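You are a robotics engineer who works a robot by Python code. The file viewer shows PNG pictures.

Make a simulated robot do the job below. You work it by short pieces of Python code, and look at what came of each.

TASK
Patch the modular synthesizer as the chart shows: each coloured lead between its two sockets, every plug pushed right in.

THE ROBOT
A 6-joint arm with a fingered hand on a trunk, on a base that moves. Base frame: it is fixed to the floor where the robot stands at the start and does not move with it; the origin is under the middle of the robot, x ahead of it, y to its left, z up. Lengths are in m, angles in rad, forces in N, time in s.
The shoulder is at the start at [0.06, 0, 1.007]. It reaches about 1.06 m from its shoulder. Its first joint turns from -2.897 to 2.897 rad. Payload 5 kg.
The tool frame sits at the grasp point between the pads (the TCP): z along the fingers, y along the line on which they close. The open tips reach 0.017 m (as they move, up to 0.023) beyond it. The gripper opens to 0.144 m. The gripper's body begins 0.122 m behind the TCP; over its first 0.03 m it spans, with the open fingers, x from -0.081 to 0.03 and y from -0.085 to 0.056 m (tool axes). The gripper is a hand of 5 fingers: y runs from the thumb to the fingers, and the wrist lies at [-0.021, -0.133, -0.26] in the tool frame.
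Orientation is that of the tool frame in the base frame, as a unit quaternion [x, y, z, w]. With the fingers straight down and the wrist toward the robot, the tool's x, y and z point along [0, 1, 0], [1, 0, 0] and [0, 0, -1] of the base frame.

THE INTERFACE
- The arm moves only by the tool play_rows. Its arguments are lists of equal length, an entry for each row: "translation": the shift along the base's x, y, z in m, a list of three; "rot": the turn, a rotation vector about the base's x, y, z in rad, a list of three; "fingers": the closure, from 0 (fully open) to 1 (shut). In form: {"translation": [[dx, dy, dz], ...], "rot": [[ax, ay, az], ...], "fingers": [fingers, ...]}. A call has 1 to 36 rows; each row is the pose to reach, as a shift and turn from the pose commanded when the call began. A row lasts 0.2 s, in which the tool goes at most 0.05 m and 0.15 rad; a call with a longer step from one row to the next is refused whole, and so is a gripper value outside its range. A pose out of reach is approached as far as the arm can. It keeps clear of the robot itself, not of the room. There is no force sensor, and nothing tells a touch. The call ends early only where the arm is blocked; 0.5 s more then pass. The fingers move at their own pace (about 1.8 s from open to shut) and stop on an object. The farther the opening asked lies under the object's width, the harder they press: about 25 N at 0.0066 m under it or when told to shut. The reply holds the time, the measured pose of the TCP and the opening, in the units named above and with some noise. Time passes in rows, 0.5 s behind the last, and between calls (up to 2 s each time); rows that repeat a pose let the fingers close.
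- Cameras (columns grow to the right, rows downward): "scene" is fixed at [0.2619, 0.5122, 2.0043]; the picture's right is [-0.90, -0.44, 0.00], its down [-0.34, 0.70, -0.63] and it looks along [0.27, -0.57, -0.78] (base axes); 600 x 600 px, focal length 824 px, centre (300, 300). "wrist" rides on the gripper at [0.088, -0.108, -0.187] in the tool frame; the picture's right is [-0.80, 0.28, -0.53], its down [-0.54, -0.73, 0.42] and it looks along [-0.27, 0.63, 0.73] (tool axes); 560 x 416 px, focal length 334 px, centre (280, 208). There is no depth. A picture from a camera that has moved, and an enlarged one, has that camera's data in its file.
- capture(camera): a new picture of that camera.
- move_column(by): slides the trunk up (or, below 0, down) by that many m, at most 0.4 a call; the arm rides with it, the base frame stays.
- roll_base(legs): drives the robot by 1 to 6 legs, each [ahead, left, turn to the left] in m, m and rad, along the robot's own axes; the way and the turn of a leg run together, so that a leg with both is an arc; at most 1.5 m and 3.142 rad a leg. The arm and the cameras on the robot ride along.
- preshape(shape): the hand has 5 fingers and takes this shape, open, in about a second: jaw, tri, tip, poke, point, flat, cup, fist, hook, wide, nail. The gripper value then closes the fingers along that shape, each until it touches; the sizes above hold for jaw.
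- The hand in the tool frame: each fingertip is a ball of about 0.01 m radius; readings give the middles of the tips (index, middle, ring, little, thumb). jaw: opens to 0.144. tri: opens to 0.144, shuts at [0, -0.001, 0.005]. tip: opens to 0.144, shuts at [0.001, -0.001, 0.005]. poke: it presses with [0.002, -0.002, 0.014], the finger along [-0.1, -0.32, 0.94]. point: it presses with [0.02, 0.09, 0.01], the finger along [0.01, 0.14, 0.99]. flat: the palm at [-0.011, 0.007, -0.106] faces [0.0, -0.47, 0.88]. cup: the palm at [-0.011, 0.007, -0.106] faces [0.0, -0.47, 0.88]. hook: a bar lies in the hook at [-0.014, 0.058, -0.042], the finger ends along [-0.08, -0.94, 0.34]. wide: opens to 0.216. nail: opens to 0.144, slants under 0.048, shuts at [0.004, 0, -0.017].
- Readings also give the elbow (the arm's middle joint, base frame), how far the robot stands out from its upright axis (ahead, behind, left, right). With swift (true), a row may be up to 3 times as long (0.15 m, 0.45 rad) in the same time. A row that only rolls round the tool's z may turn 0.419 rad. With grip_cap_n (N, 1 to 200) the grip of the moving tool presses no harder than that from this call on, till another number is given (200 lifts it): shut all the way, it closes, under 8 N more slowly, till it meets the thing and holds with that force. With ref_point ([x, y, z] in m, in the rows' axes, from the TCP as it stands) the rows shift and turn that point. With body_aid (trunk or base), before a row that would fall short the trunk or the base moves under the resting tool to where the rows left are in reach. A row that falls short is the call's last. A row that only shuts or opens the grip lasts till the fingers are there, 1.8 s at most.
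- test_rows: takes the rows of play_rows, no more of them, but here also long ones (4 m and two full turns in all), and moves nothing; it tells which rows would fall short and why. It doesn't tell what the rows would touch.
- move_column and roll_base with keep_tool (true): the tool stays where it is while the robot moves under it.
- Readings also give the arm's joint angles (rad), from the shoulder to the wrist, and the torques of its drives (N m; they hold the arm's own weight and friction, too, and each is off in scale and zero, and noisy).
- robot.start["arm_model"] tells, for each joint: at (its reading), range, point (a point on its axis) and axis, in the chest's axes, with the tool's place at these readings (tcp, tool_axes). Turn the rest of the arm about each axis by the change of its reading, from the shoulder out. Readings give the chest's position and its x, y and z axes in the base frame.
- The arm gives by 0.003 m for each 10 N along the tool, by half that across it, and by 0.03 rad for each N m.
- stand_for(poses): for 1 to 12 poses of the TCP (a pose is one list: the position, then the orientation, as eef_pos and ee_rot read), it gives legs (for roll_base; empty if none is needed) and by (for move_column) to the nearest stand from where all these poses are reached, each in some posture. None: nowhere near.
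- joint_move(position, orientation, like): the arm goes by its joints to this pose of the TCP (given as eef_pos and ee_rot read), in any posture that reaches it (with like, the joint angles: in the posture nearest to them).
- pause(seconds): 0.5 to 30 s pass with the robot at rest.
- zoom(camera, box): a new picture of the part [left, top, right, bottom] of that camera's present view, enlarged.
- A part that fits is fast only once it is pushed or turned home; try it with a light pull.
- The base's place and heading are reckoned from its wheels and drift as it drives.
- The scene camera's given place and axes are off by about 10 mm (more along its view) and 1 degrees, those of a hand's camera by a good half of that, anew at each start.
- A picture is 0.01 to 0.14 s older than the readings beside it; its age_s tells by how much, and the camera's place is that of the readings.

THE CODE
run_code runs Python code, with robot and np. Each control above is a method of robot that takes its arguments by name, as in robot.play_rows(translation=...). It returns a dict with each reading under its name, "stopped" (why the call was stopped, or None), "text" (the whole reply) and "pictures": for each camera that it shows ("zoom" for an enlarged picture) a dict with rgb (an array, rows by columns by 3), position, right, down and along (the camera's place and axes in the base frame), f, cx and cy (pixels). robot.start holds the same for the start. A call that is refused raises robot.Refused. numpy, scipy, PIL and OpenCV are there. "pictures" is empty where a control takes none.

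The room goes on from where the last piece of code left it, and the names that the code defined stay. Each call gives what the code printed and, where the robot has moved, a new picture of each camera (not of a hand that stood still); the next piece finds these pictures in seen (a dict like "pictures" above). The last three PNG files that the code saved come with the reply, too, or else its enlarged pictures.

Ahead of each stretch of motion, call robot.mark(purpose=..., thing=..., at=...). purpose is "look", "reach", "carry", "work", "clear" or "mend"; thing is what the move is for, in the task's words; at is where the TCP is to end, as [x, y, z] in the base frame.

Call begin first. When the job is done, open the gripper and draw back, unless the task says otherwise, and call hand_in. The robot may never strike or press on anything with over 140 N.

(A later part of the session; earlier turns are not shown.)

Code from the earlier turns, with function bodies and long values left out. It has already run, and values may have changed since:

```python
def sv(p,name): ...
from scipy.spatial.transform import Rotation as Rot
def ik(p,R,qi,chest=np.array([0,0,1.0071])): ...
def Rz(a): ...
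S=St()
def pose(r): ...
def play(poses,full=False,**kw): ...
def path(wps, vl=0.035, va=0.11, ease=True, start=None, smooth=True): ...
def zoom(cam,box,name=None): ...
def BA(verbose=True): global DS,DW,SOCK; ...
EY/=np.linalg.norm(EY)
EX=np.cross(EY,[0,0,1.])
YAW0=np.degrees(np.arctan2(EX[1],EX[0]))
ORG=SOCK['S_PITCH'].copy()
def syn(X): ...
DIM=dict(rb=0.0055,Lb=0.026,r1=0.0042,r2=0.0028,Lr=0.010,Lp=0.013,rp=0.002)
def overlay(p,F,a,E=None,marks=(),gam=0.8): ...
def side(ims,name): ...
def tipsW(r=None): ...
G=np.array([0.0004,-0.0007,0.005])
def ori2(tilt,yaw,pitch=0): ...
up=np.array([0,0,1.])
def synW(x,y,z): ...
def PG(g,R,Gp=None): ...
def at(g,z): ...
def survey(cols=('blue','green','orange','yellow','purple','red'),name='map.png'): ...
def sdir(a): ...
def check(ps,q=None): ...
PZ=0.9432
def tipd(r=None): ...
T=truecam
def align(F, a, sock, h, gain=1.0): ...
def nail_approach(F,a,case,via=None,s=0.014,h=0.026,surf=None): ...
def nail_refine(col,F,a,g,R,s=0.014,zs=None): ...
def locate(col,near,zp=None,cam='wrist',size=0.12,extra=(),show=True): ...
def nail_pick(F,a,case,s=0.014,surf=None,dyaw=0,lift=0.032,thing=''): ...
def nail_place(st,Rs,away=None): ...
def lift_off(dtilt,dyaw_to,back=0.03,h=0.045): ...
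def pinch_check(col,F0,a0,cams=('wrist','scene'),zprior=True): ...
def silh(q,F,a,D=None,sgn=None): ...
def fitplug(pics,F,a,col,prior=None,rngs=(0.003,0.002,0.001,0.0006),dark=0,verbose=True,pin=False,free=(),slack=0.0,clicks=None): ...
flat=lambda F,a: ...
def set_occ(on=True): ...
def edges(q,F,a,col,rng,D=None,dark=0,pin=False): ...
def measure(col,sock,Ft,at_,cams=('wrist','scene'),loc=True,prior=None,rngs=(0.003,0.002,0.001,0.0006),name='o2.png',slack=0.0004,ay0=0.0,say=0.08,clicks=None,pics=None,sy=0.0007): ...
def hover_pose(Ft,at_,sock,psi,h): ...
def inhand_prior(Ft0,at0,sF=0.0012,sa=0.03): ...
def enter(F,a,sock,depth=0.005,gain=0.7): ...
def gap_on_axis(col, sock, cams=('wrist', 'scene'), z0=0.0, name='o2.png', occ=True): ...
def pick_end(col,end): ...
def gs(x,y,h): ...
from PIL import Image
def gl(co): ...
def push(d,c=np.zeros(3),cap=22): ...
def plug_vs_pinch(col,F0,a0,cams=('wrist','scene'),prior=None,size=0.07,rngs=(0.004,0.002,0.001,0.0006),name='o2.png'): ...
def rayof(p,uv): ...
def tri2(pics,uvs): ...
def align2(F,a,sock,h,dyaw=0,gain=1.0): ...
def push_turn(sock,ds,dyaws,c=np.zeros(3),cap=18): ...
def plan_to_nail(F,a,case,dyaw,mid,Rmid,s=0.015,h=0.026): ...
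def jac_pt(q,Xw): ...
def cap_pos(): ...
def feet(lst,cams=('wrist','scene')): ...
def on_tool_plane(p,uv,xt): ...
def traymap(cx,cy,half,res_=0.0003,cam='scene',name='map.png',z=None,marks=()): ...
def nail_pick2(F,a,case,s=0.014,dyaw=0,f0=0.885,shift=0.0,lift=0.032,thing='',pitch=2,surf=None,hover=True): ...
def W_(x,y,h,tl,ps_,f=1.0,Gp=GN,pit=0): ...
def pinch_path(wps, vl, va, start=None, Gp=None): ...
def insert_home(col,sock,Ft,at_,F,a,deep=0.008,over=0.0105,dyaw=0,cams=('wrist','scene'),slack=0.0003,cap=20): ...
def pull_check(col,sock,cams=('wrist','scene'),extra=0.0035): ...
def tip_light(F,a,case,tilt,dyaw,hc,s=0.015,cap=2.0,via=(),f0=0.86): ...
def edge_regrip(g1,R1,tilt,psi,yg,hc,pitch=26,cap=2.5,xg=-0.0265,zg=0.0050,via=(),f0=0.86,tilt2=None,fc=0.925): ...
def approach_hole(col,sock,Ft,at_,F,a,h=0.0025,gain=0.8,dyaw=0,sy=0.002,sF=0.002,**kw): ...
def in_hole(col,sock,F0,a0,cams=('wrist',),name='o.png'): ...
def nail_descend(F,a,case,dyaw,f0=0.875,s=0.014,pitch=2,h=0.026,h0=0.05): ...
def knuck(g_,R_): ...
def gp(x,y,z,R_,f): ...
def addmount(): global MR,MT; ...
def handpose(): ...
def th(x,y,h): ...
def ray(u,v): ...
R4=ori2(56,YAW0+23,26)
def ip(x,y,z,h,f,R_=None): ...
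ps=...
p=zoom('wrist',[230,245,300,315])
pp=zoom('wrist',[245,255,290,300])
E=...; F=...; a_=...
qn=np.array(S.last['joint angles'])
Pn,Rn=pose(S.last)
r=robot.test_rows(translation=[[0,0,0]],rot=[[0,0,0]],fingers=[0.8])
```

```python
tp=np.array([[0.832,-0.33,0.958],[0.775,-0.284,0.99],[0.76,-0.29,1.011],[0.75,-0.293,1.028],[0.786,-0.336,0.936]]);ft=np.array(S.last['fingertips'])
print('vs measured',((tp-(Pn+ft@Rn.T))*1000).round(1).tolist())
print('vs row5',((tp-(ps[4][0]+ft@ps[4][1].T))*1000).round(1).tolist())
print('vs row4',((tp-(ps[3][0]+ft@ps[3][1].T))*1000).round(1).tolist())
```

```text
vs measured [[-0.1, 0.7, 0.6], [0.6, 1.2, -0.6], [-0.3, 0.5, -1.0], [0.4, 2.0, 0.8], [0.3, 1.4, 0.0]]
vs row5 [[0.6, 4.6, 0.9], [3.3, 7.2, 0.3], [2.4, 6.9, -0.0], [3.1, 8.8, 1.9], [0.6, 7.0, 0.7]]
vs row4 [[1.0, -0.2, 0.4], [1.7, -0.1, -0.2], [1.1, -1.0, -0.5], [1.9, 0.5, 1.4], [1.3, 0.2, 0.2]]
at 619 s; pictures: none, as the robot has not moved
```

```python
S.p=Pn+np.array([0.0002,0.0011,0]);S.R=Rn.copy();S.f=0.80
_play=play
def play(poses,full=False,**kw):
    q=np.array(S.last['joint angles']);em=0
    for p_,R_,f_ in poses:
        q,e=ik(p_,R_,q);em=max(em,e)
    assert em<0.0015,'out of reach %.4f'%em
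    return _play(poses,full,**kw)
R4=ori2(56,YAW0+14.5,24)
ps=pinch_path([ip(0.003,-0.380,0.014,0.026,0.80,R4),ip(0.0015,-0.3835,0.0127,0.026,0.80,R4)],0.006,0.04)
ps+=[ip(-0.002,-0.385,0.0124,0.026,0.80,R4),ip(-0.006,-0.3865,0.0124,0.0225,0.845,R4),ip(-0.0095,-0.3878,0.0124,0.019,0.89,R4),ip(-0.0116,-0.3884,0.0125,0.016,0.925,R4),ip(-0.0118,-0.3884,0.0126,0.016,0.925,R4)]
ps=[(PG(p_,R_),R_,f_) if i>=len(ps)-5 else (p_,R_,f_) for i,(p_,R_,f_) in enumerate(ps)]
check(ps);play(ps,True,grip_cap_n=3)
print([(syn(t)*1000).round(1) for t in tipsW()],tipd())
p=zoom('wrist',[230,245,300,315]);overlay(p,None,None,None,[],gam=0.6).resize((1120,832),Image.LANCZOS).save('a.png')
```

```text
rows 10 ikerr 0.0 max step [0.01 0.01 0.   0.02 0.06 0.01 0.05] min|q6| 0.73 end [ 0.29  0.56  0.    1.73 -2.74  0.73  1.64]
t 621.0 p [ 0.7986 -0.3417  0.9509] err [-1.1 -1.3 -0.5] rerr [-0.14 -0.26 -0.14] open 0.0133 stopped None
 q [0.291, 0.553, 0.0, 1.745, -2.756, 0.749, 1.648] tq [0.81, -28.47, 1.3, -17.14, -0.63, 3.09, 0.35] chest [0.0012, 0.0002, 1.0079] 
 tips [[0.0007, 0.0157, 0.0066], [-0.0124, -0.0064, -0.0683], [-0.0359, -0.0103, -0.0785], [-0.0504, -0.0122, -0.0881], [0.0012, -0.0163, 0.0038]]
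[array([ -11.7, -390.8,   11.3]), array([ -41. , -395.6,   -0.8])] 0.03212615756669322
at 622 s; pictures: scene, wrist, a.png
```

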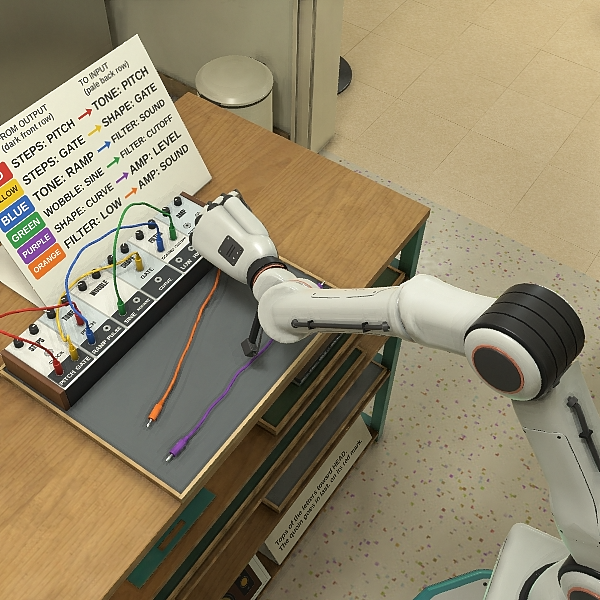

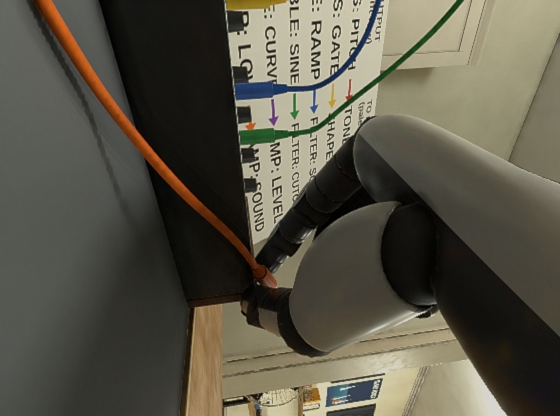

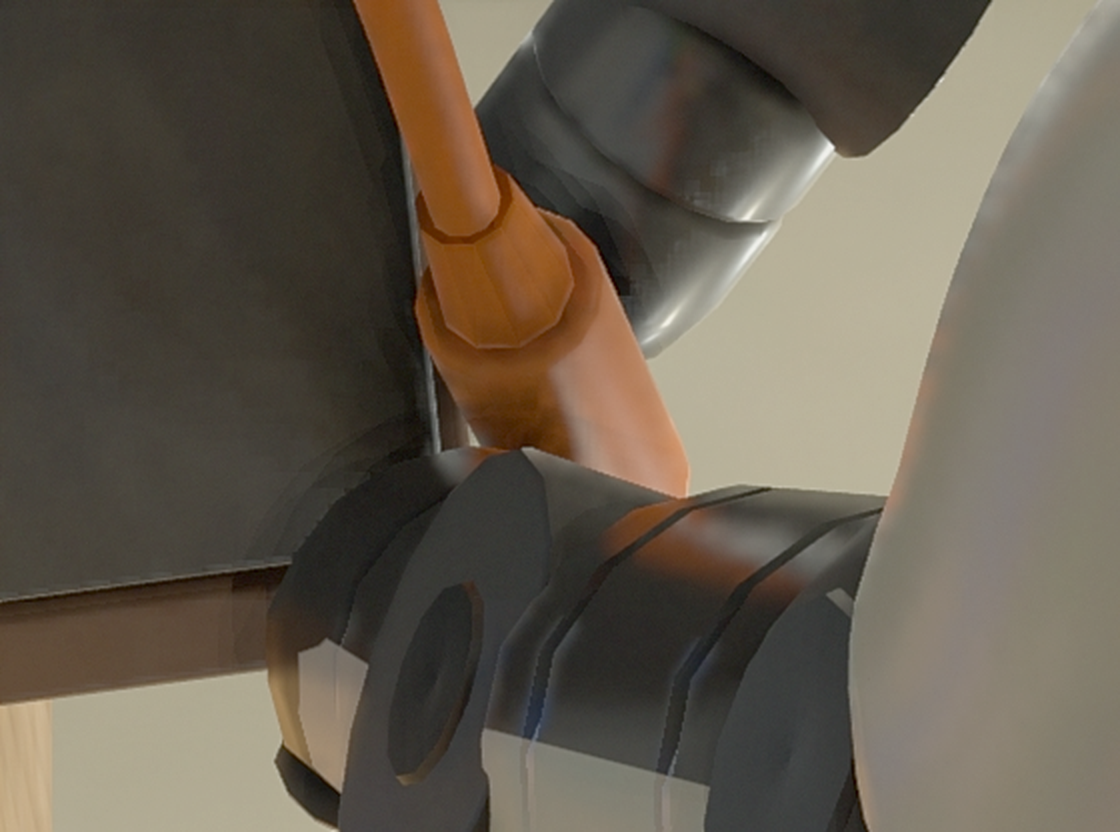

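```python
Pn,Rn=handpose();m=Pn+Rn@G
aa=Rz(YAW0-68)@np.array([np.cos(0.17),0,np.sin(0.17)])
pp=zoom('wrist',[242,252,290,300]);set_occ()
F,a_,E=fitplug([pp],m+aa*0.016+up*0.001,aa,'orange',rngs=(0.003,0.002,0.001,0.0006,0.0004));set_occ(False)
d=(F-m)@a_;off=F-a_*d-m
print('rear',(syn(F-a_*0.026)*1000).round(1),'front',(syn(F)*1000).round(1),sdir(a_),'pinch from front',d,'offset tool',(Rn.T@off*1000).round(1),'syn',np.array([off@EX,off@EY,off[2]])*1000,'a_t',Rn.T@a_)
overlay(pp,F,a_,E[0],[m],gam=0.6).resize((1120,832),Image.LANCZOS).save('a.png')
```

```text
orange F [ 0.7994 -0.3533  0.9523] a [ 0.2199 -0.9388  0.2651] n [30] mad 0.12 sd mm [1.4  2.02 0.22] deg [1.1 0.3] {} 
rear [ -35.3 -377.9    3.3] front [ -26.1 -401.2   10.2] [-68.5  15.4] pinch from front 0.008910454827040868 offset tool [-2.3 -1.  -2. ] syn [-2.2303 -0.1862  2.3485] a_t [-0.6932  0.2185  0.6869]
at 622 s; pictures: a.png
```

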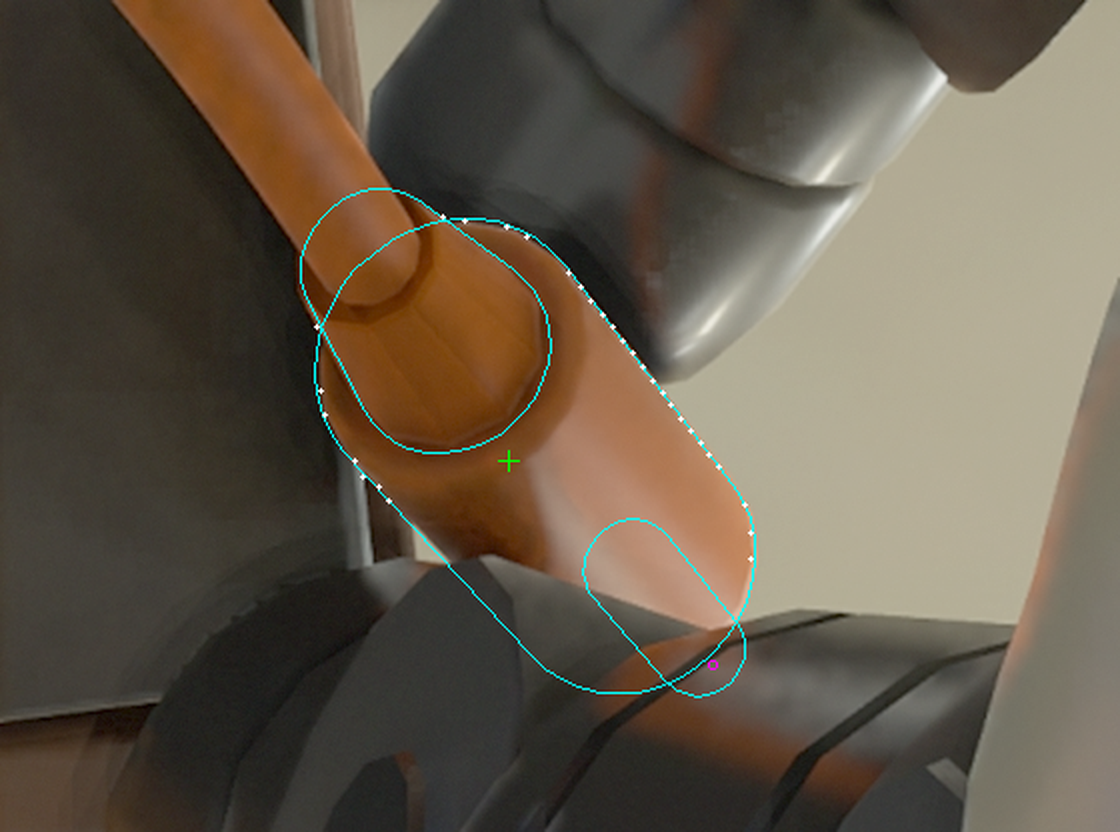

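```python
p1=S.p+(-EX*0.0010+EY*0.0048+up*0.0008)
play([(S.p+(p1-S.p)*0.6,S.R,0.925),(p1,S.R,0.925),(p1,S.R,0.925)])
wa=zoom('wrist',[235,245,295,305])
play([(p1,S.R,1.0)],True,grip_cap_n=9)
wb=zoom('wrist',[235,245,295,305]);print(tipd())
g3=p1+S.R@G
at0=np.array([-0.71,0.01,0.70]);at0/=np.linalg.norm(at0);Ft0=G+at0*0.0165
Ph,Rh=hover_pose(Ft0,at0,'A_SOUND',-13,0.012)
robot.mark(purpose='carry',thing='orange lead, right plug to AMP: SOUND',at=Ph.tolist())
Rm=ori2(50,YAW0+8,17)
r=play(path([(PG(g3+up*0.025+EY*0.010-EX*0.003,Rm),Rm,1.0)],vl=0.012),True,grip_cap_n=13)
wc=zoom('wrist',[235,245,295,305]);print(tipd())
side([overlay(i,None,None,None,[],gam=0.7).crop((70,0,490,416)) for i in (wa,wb,wc)],'a.png')
if tipd()>0.0235:
    gh=Ph+Rh@G
    ps=pinch_path([(synW(0.0,-0.366,0.052),ori2(2,YAW0-3,4),1.0),(gh+up*0.004,Rh,1.0)],0.018,0.11)+[(Ph,Rh,1.0)];check(ps)
    r=play(ps,True)
    Ft,at_,F,a_=measure('orange','A_SOUND',Ft0,at0,prior=inhand_prior(Ft0,at0,sF=0.003,sa=0.08),slack=0.0003,say=0.2,sy=0.0015,rngs=(0.004,0.003,0.002,0.001,0.0006))
```

```text
t 622.7 p [ 0.8001 -0.3348  0.9517] err [ 0.6  0.7 -0.5] rerr [-0.14 -0.26 -0.14] open 0.0127 stopped None
t 623.5 p [ 0.8001 -0.3348  0.9518] err [ 0.6  0.7 -0.4] rerr [-0.14 -0.26 -0.14] open 0.0094 stopped None
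 q [0.281, 0.546, 0.0, 1.751, -2.744, 0.754, 1.637] tq [0.9, -28.41, 1.61, -17.21, -0.73, 3.05, 0.4] chest [0.0012, 0.0002, 1.0079] 
 tips [[0.0006, 0.0126, 0.0059], [-0.0126, -0.005, -0.0698], [-0.0357, -0.0104, -0.0802], [-0.0509, -0.0111, -0.089], [-0.0001, -0.0147, 0.0041]]
0.02736822975641647
t 625.3 p [ 0.7985 -0.3245  0.976 ] err [-0.1  1.  -1.6] rerr [-0.13 -0.17 -0.1 ] open 0.0082 stopped None
 q [0.241, 0.506, 0.0, 1.628, -2.133, 0.565, 1.168] tq [0.99, -28.88, 1.44, -17.99, -0.97, 1.65, 0.42] chest [0.0012, 0.0003, 1.0079] 
 tips [[0.0014, 0.0118, 0.0047], [-0.0118, -0.0034, -0.0835], [-0.0362, -0.0054, -0.0933], [-0.0512, -0.0079, -0.0999], [0.0008, -0.0145, 0.0035]]
0.026334198298030645
rows 19 ikerr 0.0094 max step [0.03 0.12 0.   0.19 0.44 0.15 0.38] min|q6| 0.38 end [ 0.64  1.27  0.    0.21  0.47  1.38 -0.51]
Traceback (most recent call last):
  File "code234", line 17, in <module>
    r=play(ps,True)
  File "code232", line 7, in play
    assert em<0.0015,'out of reach %.4f'%em
           ^^^^^^^^^
AssertionError: out of reach 0.0094
at 625 s; pictures: scene, wrist, a.png
```

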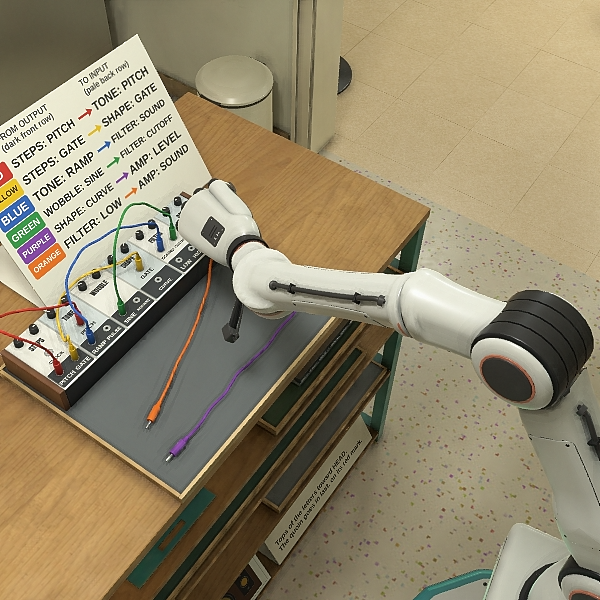

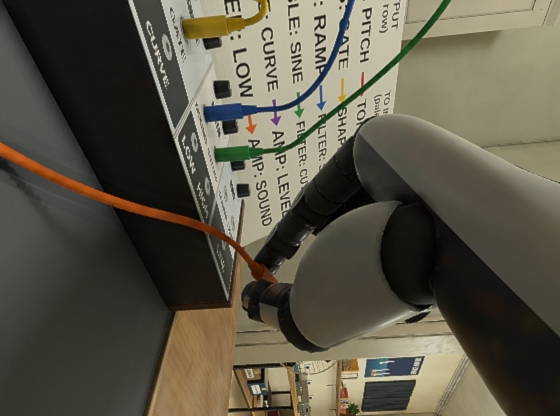

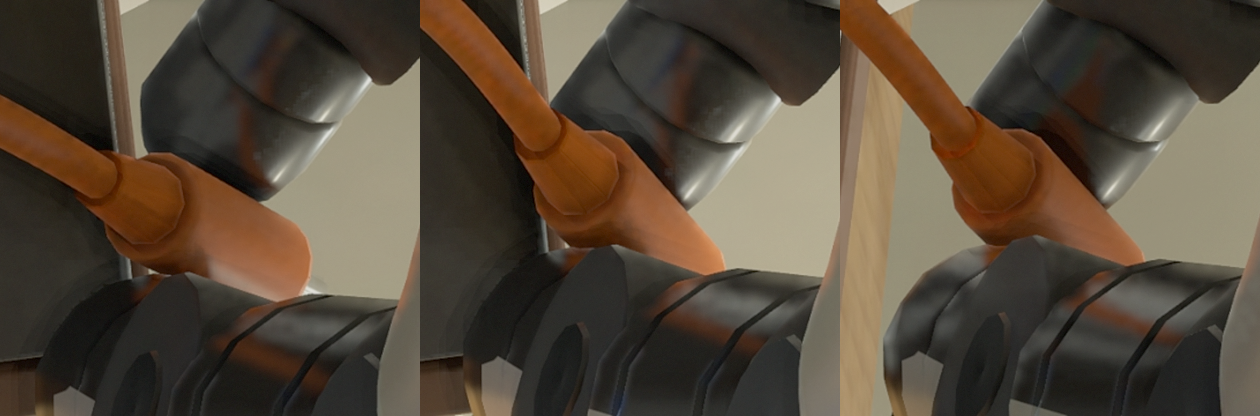

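```python
Ft,at_,F,a_=measure('orange',None,Ft0,at0,cams=('wrist',),loc=False,prior=inhand_prior(Ft0,at0,sF=0.004,sa=0.1),say=0.1,sy=0.001,rngs=(0.004,0.003,0.002,0.001,0.0006))
qn=np.array([0.6,1.1,0,0.58,0.65,1.2,-0.6])
for sk in ('A_SOUND','LEVEL'):
    for ps_ in (-13,-20,-26,-32,-40):
        Ph,Rh=hover_pose(Ft,at_,sk,ps_,0.012);q,e=ik(Ph,Rh,qn);print(sk,ps_,round(e,4),q.round(2))
```

```text
orange F [ 0.796  -0.3402  0.9794] a [-0.1142 -0.9134  0.3906] n [30] mad 0.21 sd mm [1.69 1.36 1.17] deg [5.5 2.2] {} 
tool F [-0.0139 -0.0007  0.0097] a [-0.8974  0.0116  0.4411] in-hand angle 26.2 pinch from front 14.9 offset [-0.9 -0.2 -1.9]
A_SOUND -13 0.0092 [ 0.69  1.37  0.    0.21  0.78  1.41 -0.54]
A_SOUND -20 0.0 [ 0.68  1.11  0.    0.66  0.93  1.2  -0.63]
A_SOUND -26 0.0 [ 0.66  0.98  0.    0.91  1.07  1.03 -0.67]
A_SOUND -32 0.0 [ 0.64  0.88  0.    1.08  1.21  0.88 -0.7 ]
A_SOUND -40 0.0 [ 0.61  0.78  0.    1.26  1.42  0.69 -0.75]
LEVEL -13 0.0218 [ 0.72  1.37  0.    0.21  0.78  1.42 -0.55]
LEVEL -20 0.0 [ 0.71  1.27  0.    0.38  0.84  1.3  -0.54]
LEVEL -26 0.0 [ 0.7   1.06  0.    0.77  1.    1.09 -0.62]
LEVEL -32 0.0 [ 0.68  0.94  0.    0.98  1.14  0.93 -0.66]
LEVEL -40 0.0 [ 0.65  0.83  0.    1.18  1.34  0.73 -0.7 ]
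at 625 s; pictures: o2.png
```

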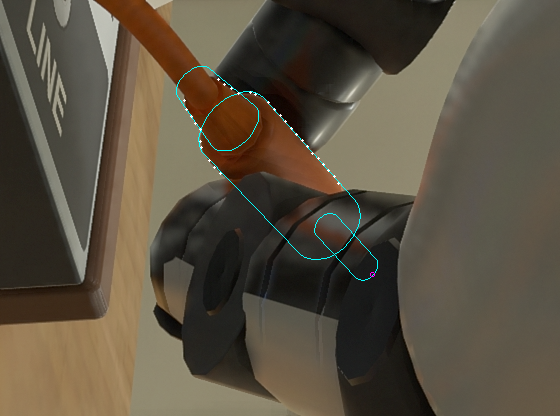

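```python
at0=np.array([-0.87,0.01,0.49]);at0/=np.linalg.norm(at0);Ft0=G+at0*0.0155+np.array([-0.0005,0,-0.001])
Ph,Rh=hover_pose(Ft0,at0,'A_SOUND',-27,0.013)
gh=Ph+Rh@G
knuck(gh-up*0.027,Rh)
robot.mark(purpose='carry',thing='orange lead, right plug to AMP: SOUND',at=Ph.tolist())
ps=pinch_path([(synW(-0.008,-0.372,0.050),ori2(5,YAW0-4,5),1.0),(synW(0.022,-0.358,0.054),ori2(-36,YAW0-20,1),1.0),(gh+up*0.004,Rh,1.0)],0.018,0.11)+[(Ph,Rh,1.0)];check(ps)
r=play(ps,True);print(tipd())
Ft,at_,F,a_=measure('orange','A_SOUND',Ft0,at0,prior=inhand_prior(Ft0,at0,sF=0.003,sa=0.08),slack=0.0003,say=0.2,sy=0.0015,rngs=(0.004,0.003,0.002,0.001,0.0006))
sv(zoom('scene',[130,110,310,290]),'s.png')
```

```text
[[60.0, -422.0, 28.0], [53.0, -436.0, 9.0], [33.0, -454.0, -4.0], [6.0, -484.0, 8.0], [-63.0, -488.0, 29.0]]
rows 22 ikerr 0.0 max step [0.03 0.06 0.   0.12 0.43 0.13 0.37] min|q6| 0.38 end [ 0.65  0.94  0.    0.93  1.03  0.98 -0.63]
t 631.0 p [ 0.869  -0.3154  0.9869] err [-1.7  0.1  0.3] rerr [-0.02  0.08 -0.14] open 0.0089 stopped None
 q [0.653, 0.93, 0.0, 0.953, 1.035, 0.977, -0.639] tq [1.04, -36.04, 1.59, -18.39, 1.54, 0.88, 0.04] chest [0.0024, -0.0016, 1.0078] 
 tips [[0.0014, 0.0118, 0.0047], [-0.0118, -0.0034, -0.0835], [-0.0362, -0.0054, -0.0933], [-0.0512, -0.0079, -0.0999], [0.0009, -0.0146, 0.0027]]
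0.02648037008804824
sockets seen ['HIGH', 'LOW']
dv mrad/mm [ 0.5  0.3 -0.1  0.2 -0.3  0.1] rms 0.04
orange F [ 0.8721 -0.3137  0.9732] a [ 0.1441  0.0289 -0.9891] n [29, 28] mad 0.33 sd mm [0.34 0.14 0.36] deg [0.3 0.3] {} [[-0.2 -0.  -0.1]]
tool F [-0.0107 -0.0003  0.0096] a [-0.8078  0.1109  0.579 ] in-hand angle 35.6 pinch from front 11.7 offset [-1.7 -0.9 -2.1]
tip-socket mm (syn) [ 2.12 -0.78 17.3 ] tilt deg [7.9 2.8]
at 631 s; pictures: scene, wrist, o2.png, s.png
```

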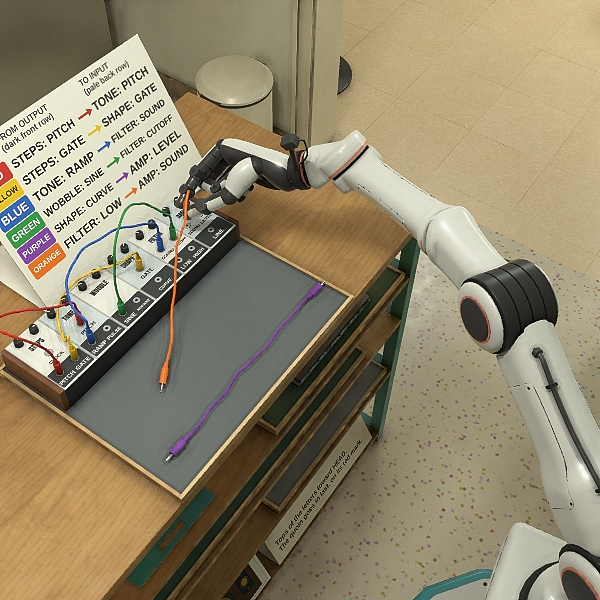

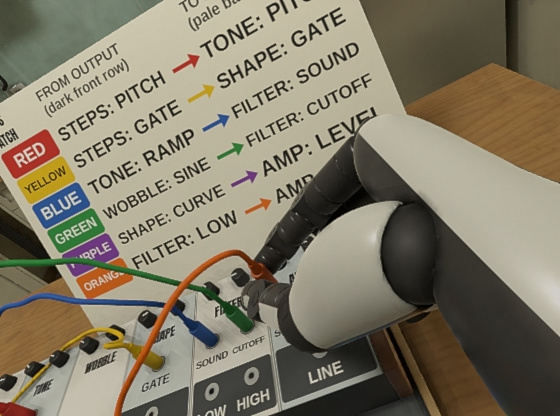

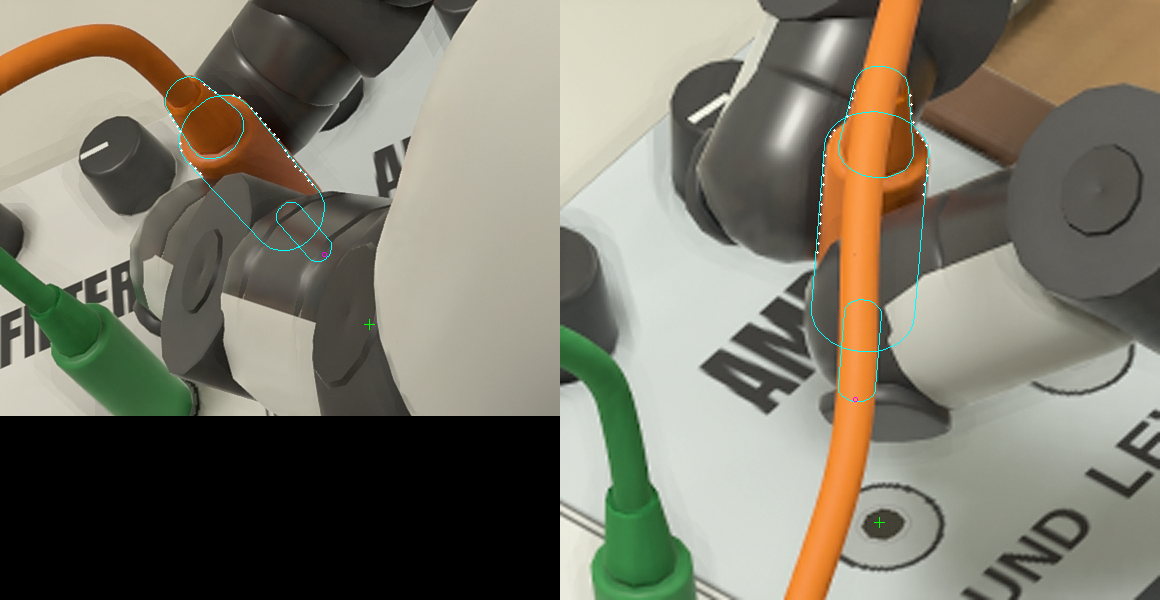

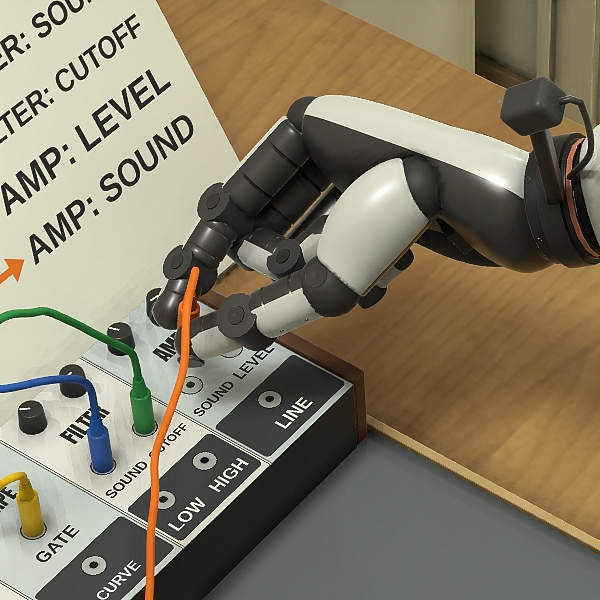

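```python
Ft,at_,F,a_=approach_hole('orange','A_SOUND',Ft,at_,F,a_,h=0.004,gain=0.8,sy=0.0015)
print(tipd())
```

```text
t 632.4 p [ 0.8718 -0.314   0.9747] err [-0.2 -0.3  1.1] rerr [ 0.04  0.48 -0.25] open 0.0089 stopped None
 q [0.634, 0.958, 0.0, 0.86, 0.812, 0.997, -0.438] tq [1.11, -36.97, 1.42, -18.52, 1.58, 0.25, -0.03] chest [0.0024, -0.0016, 1.0078] 
 tips [[0.0014, 0.0118, 0.0047], [-0.0118, -0.0034, -0.0835], [-0.0362, -0.0054, -0.0933], [-0.0512, -0.0079, -0.0999], [0.0009, -0.0146, 0.0027]]
sockets seen ['HIGH', 'LOW', 'CURVE']
dv mrad/mm [-0.3 -0.7  0.5 -0.9  0.3 -0.1] rms 0.09
orange F [ 0.8713 -0.3123  0.9599] a [ 0.0178 -0.0025 -0.9998] n [31, 27] mad 0.25 sd mm [0.34 0.15 0.38] deg [0.4 0.3] {} [[-0.2  0.  -0.1]]
tool F [-0.0109 -0.0002  0.0091] a [-0.8154  0.1114  0.568 ] in-hand angle 34.9 pinch from front 11.6 offset [-1.8 -0.7 -2.4]
tip-socket mm (syn) [-0.6  -0.15  3.88] tilt deg [1. 0.]
0.02648037008804824
at 633 s; pictures: scene, wrist, o2.png
```

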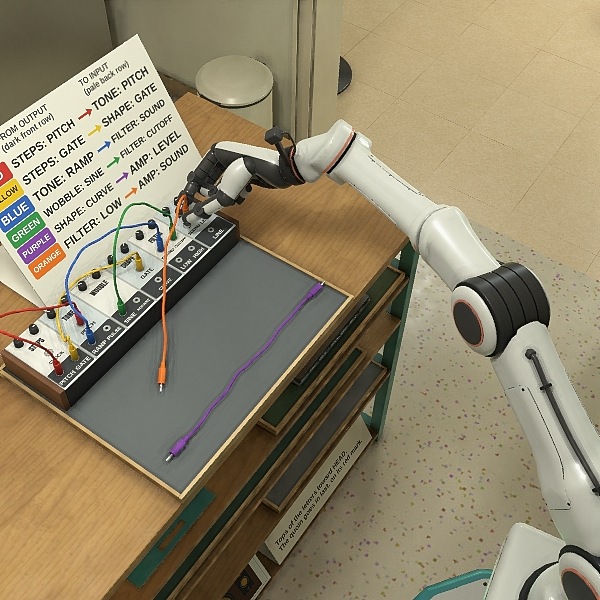

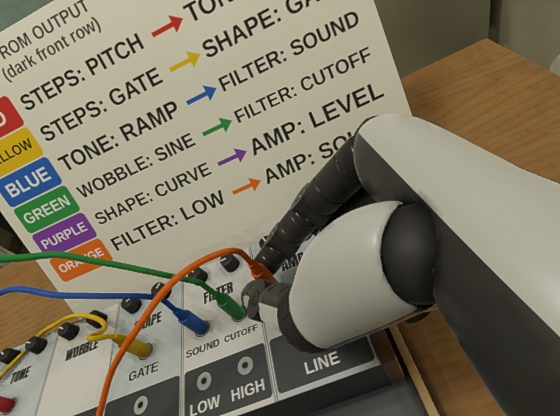

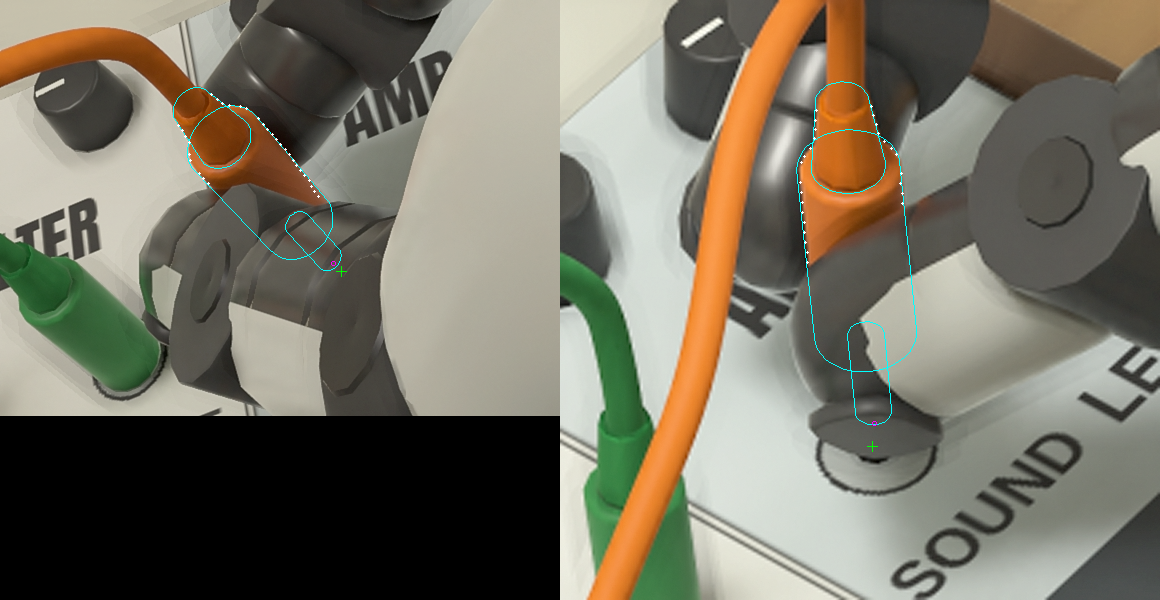

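```python
def enter(col,sock,Ft,at_,F,a,deep=0.0095,cams=('wrist','scene')):
    tip=F+a*DIM['Lp'];e=SOCK[sock]-tip;h=-e[2];c=at(e,0);p0=S.p.copy()
    ds=[d for d in (h-0.0015,h+0.0003,h+0.0025,h+0.005,h+0.0075,h+deep) if d>0.0002]
    play([(p0+c-up*d,S.R,1.0) for d in ds],True)
    return measure(col,sock,Ft,at_,prior=inhand_prior(Ft,at_,sF=0.002,sa=0.06),say=0.2,sy=0.002,cams=cams,slack=0.0003,name='o.png')
Ft,at_,F,a_=enter('orange','A_SOUND',Ft,at_,F,a_,deep=0.0105)
print(tipd())
```

```text
t 634.6 p [ 0.8717 -0.3146  0.9606] err [-0.9 -0.9  1.4] rerr [ 0.21  0.28 -0.36] open 0.0094 stopped None
 q [0.635, 0.97, 0.0, 0.869, 0.836, 0.984, -0.463] tq [1.06, -33.75, 1.32, -16.85, 0.99, 0.15, -0.2] chest [0.0022, -0.0015, 1.0078] 
 tips [[0.0014, 0.0118, 0.0047], [-0.0118, -0.0034, -0.0835], [-0.0362, -0.0054, -0.0933], [-0.0512, -0.0079, -0.0999], [0.0023, -0.0133, 0.0026]]
sockets seen ['HIGH', 'LOW', 'CURVE']
dv mrad/mm [-0.1  0.3  0.6  0.9 -0.2 -0.5] rms 0.26
orange F [ 0.8715 -0.3122  0.9477] a [-0.0067  0.0187 -0.9998] n [32, 26] mad 0.25 sd mm [0.35 0.13 0.37] deg [0.4 0.3] {} [[-0.1 -0.  -0.1]]
tool F [-0.01   -0.0008  0.0089] a [-0.8174  0.0783  0.5707] in-hand angle 34.9 pinch from front 10.7 offset [-1.7 -0.9 -2.2]
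tip-socket mm (syn) [-0.78  0.2  -8.4 ] tilt deg [-0.5  1. ]
0.025203769559333775
at 635 s; pictures: scene, wrist, o.png
```

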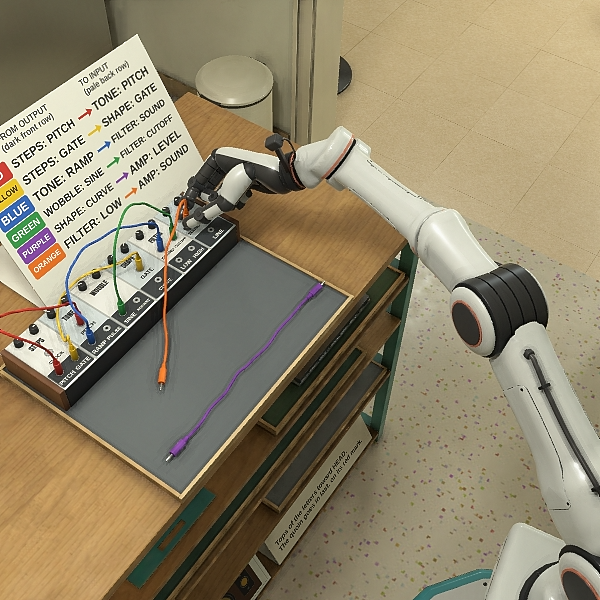

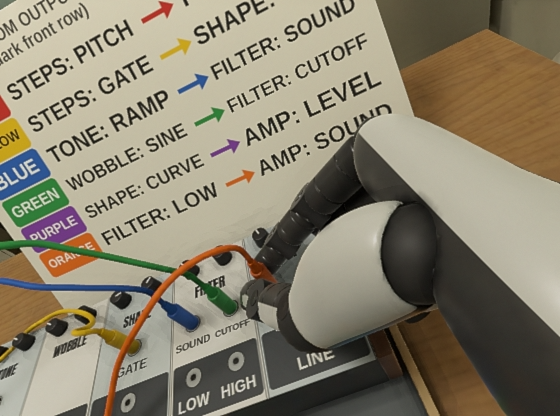

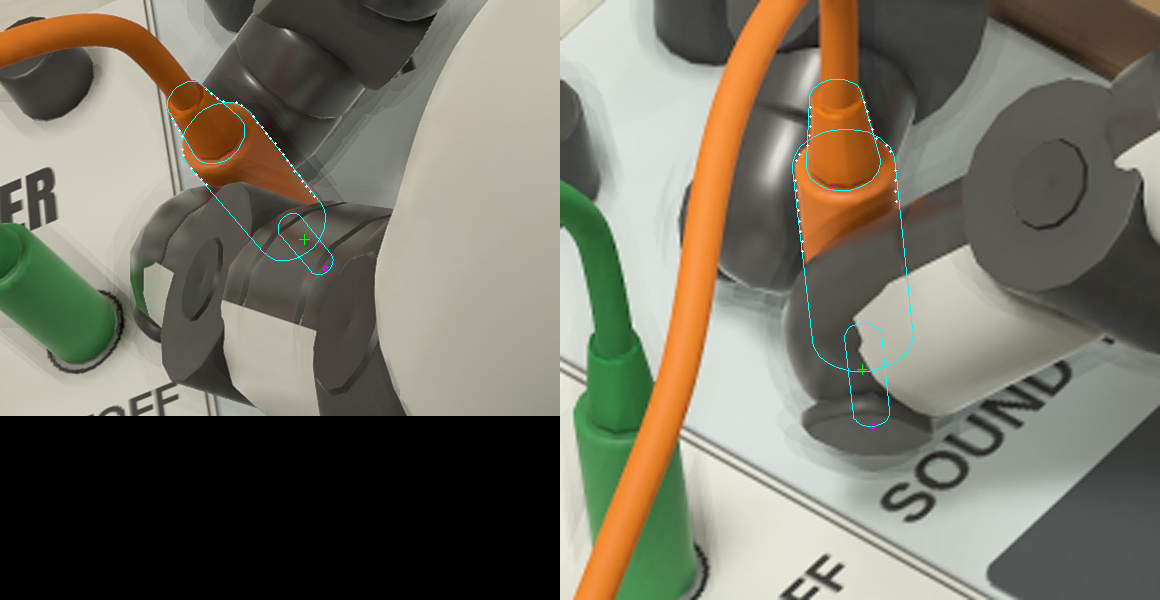

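```python
Pn,Rn=handpose();m=Pn+Rn@G;mt=F-a_*0.0192
yaw=np.degrees(np.arctan2(S.R[1,1],S.R[0,1]));print('psi',yaw-YAW0)
R5=ori2(-40,yaw,0);gc=S.p+S.R@G;gt=gc+(mt-m)+up*0.0018
robot.mark(purpose='work',thing='orange plug into AMP: SOUND (grip higher, press home)',at=PG(gt-up*0.006,R5).tolist())
ps=[(S.p+up*0.0015,S.R,0.9)]
ps+=pinch_path([(gt,R5,0.9)],0.004,0.09,start=ps[-1]);check(ps)
play(ps,True)
F,a_,ax_=in_hole('orange','A_SOUND',F,a_,cams=('wrist','scene'))
```

```text
psi -27.249181089436174
rows 7 ikerr 0.0 max step [0.01 0.02 0.   0.02 0.06 0.03 0.02] min|q6| 0.87 end [ 0.58  0.89  0.    0.88  0.57  0.87 -0.37]
t 636.4 p [ 0.8708 -0.3161  0.9711] err [ 0.2 -1.4  0.5] rerr [-0.09  0.32 -0.32] open 0.0147 stopped None
 q [0.576, 0.881, 0.0, 0.892, 0.564, 0.864, -0.36] tq [1.1, -35.71, 1.53, -18.77, 0.99, -0.92, 0.08] chest [0.0024, -0.0014, 1.0078] 
 tips [[0.0017, 0.0135, 0.0049], [-0.0118, -0.0034, -0.0835], [-0.0362, -0.0054, -0.0933], [-0.0512, -0.0079, -0.0999], [0.0014, -0.0169, 0.0039]]
sockets seen ['LOW']
depth 8.1 tilt [1.9 0.2] pinch-axis [-0.  -0.4 26.7] offset tool [-0.2 -1.  -0.1] from front 20.8 n [13, 18]
at 636 s; pictures: scene, wrist, o.png
```

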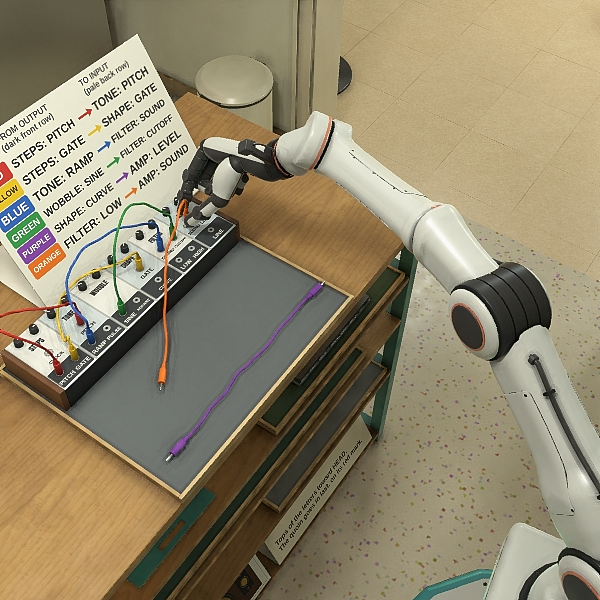

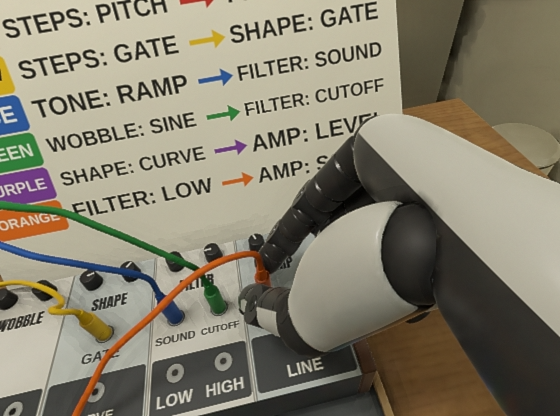

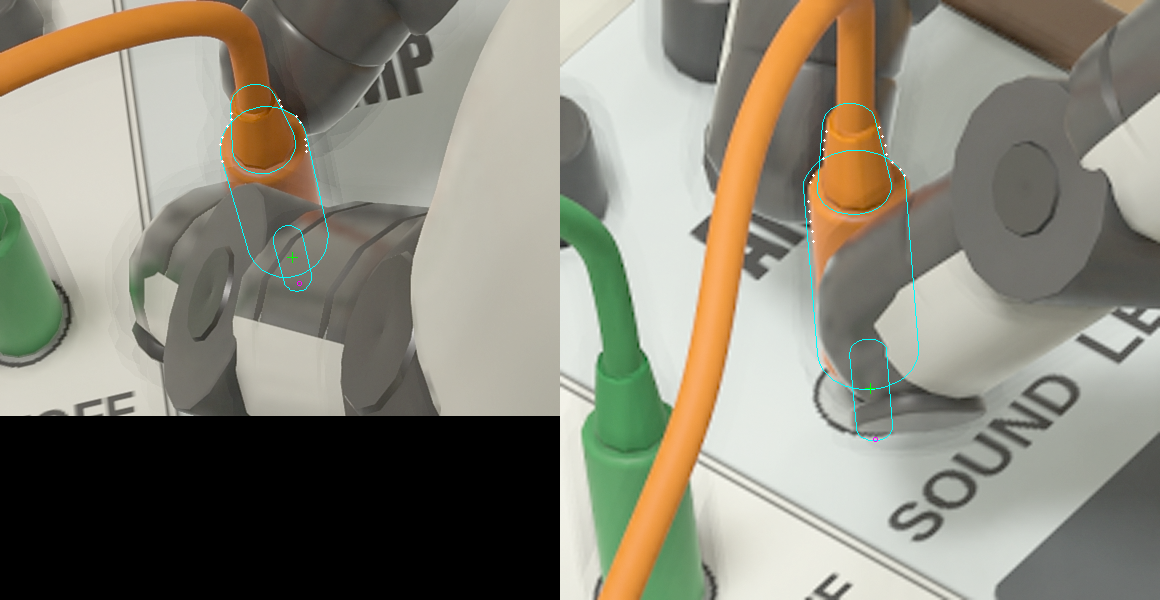

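```python
p1=S.p-up*0.001+EY*0.0003
play([(p1,S.R,1.0)],grip_cap_n=14);print(tipd())
push(0.0168,cap=19)
gap_on_axis('orange','A_SOUND',z0=-0.0003);print(tipd())
```

```text
t 637.1 p [ 0.8696 -0.3146  0.969 ] err [-1.  -0.2 -0.6] rerr [-0.09  0.32 -0.32] open 0.0091 stopped None
0.027108116865617943
t 638.7 p [ 0.8709 -0.3153  0.9611] err [ 0.3 -0.9  8.3] rerr [-0.16 -0.25 -0.44] open 0.0092 stopped None
 q [0.574, 0.883, 0.0, 0.916, 0.602, 0.834, -0.387] tq [0.53, -27.02, 1.44, -13.63, -0.19, -0.78, -0.31] chest [0.001, -0.0013, 1.0089] 
 tips [[0.0036, 0.0102, 0.0061], [-0.0115, -0.0044, -0.0835], [-0.0354, -0.0072, -0.0932], [-0.0519, -0.0076, -0.0996], [0.0022, -0.0132, 0.0027]]
sockets seen ['LOW']
orange A_SOUND gap mm -1.24 tilt [ 1.2 -0.8] n [18, 19]
0.02368712730577518
at 639 s; pictures: scene, wrist, o2.png
```

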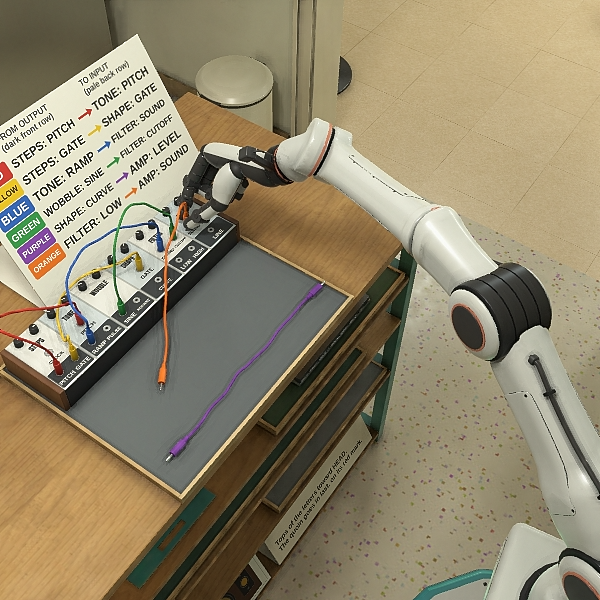

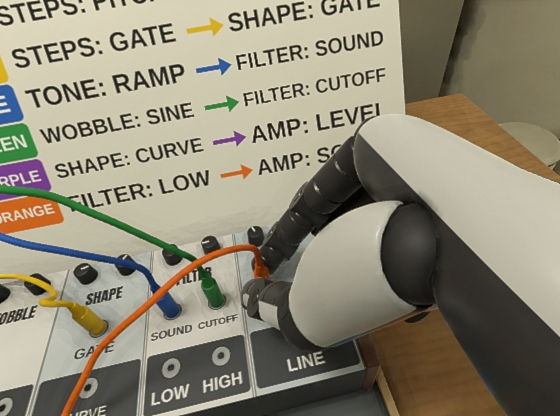

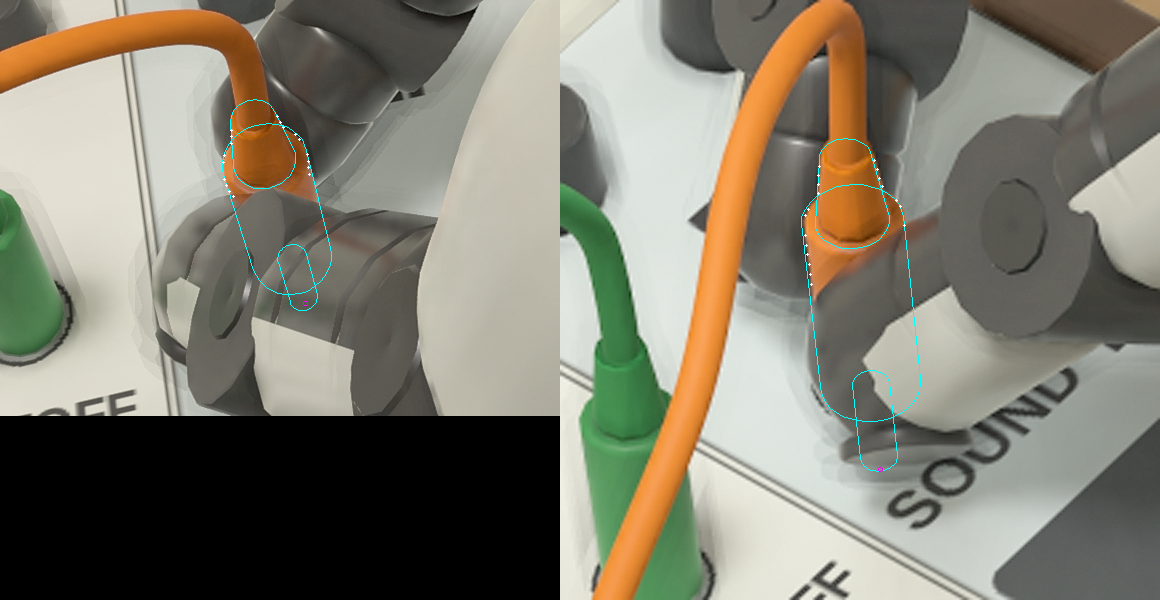

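```python
pull_check('orange','A_SOUND',extra=0.005)
PL=survey(cols=('orange','purple'),name='map.png')
```

```text
t 640.4 p [ 0.8711 -0.313   0.9675] err [0.5 1.4 1.4] rerr [-0.04  0.22 -0.33] open 0.009 stopped None
 q [0.574, 0.878, 0.0, 0.904, 0.572, 0.853, -0.365] tq [1.6, -41.96, 1.51, -23.44, 1.83, -0.81, 0.39] chest [0.002, -0.0011, 1.0082] 
 tips [[0.002, 0.0126, 0.0054], [-0.0112, -0.0038, -0.0839], [-0.036, -0.0053, -0.0927], [-0.0519, -0.0076, -0.0996], [-0.0008, -0.012, 0.0027]]
sockets seen ['LOW']
orange A_SOUND gap mm 3.15 tilt [ 1.6 -0.3] n [16, 20]
orange centre [-294.4  -81.5] dir 55.1 n 7
orange centre [-293.8  -99.8] dir 24.9 n 18
orange centre [-108.1 -103.9] dir 124.0 n 56
purple centre [-209.5  -20.7] dir 89.8 n 56
purple centre [-206.5 -391. ] dir -94.4 n 56
at 640 s; pictures: scene, wrist, o.png, map.png
```

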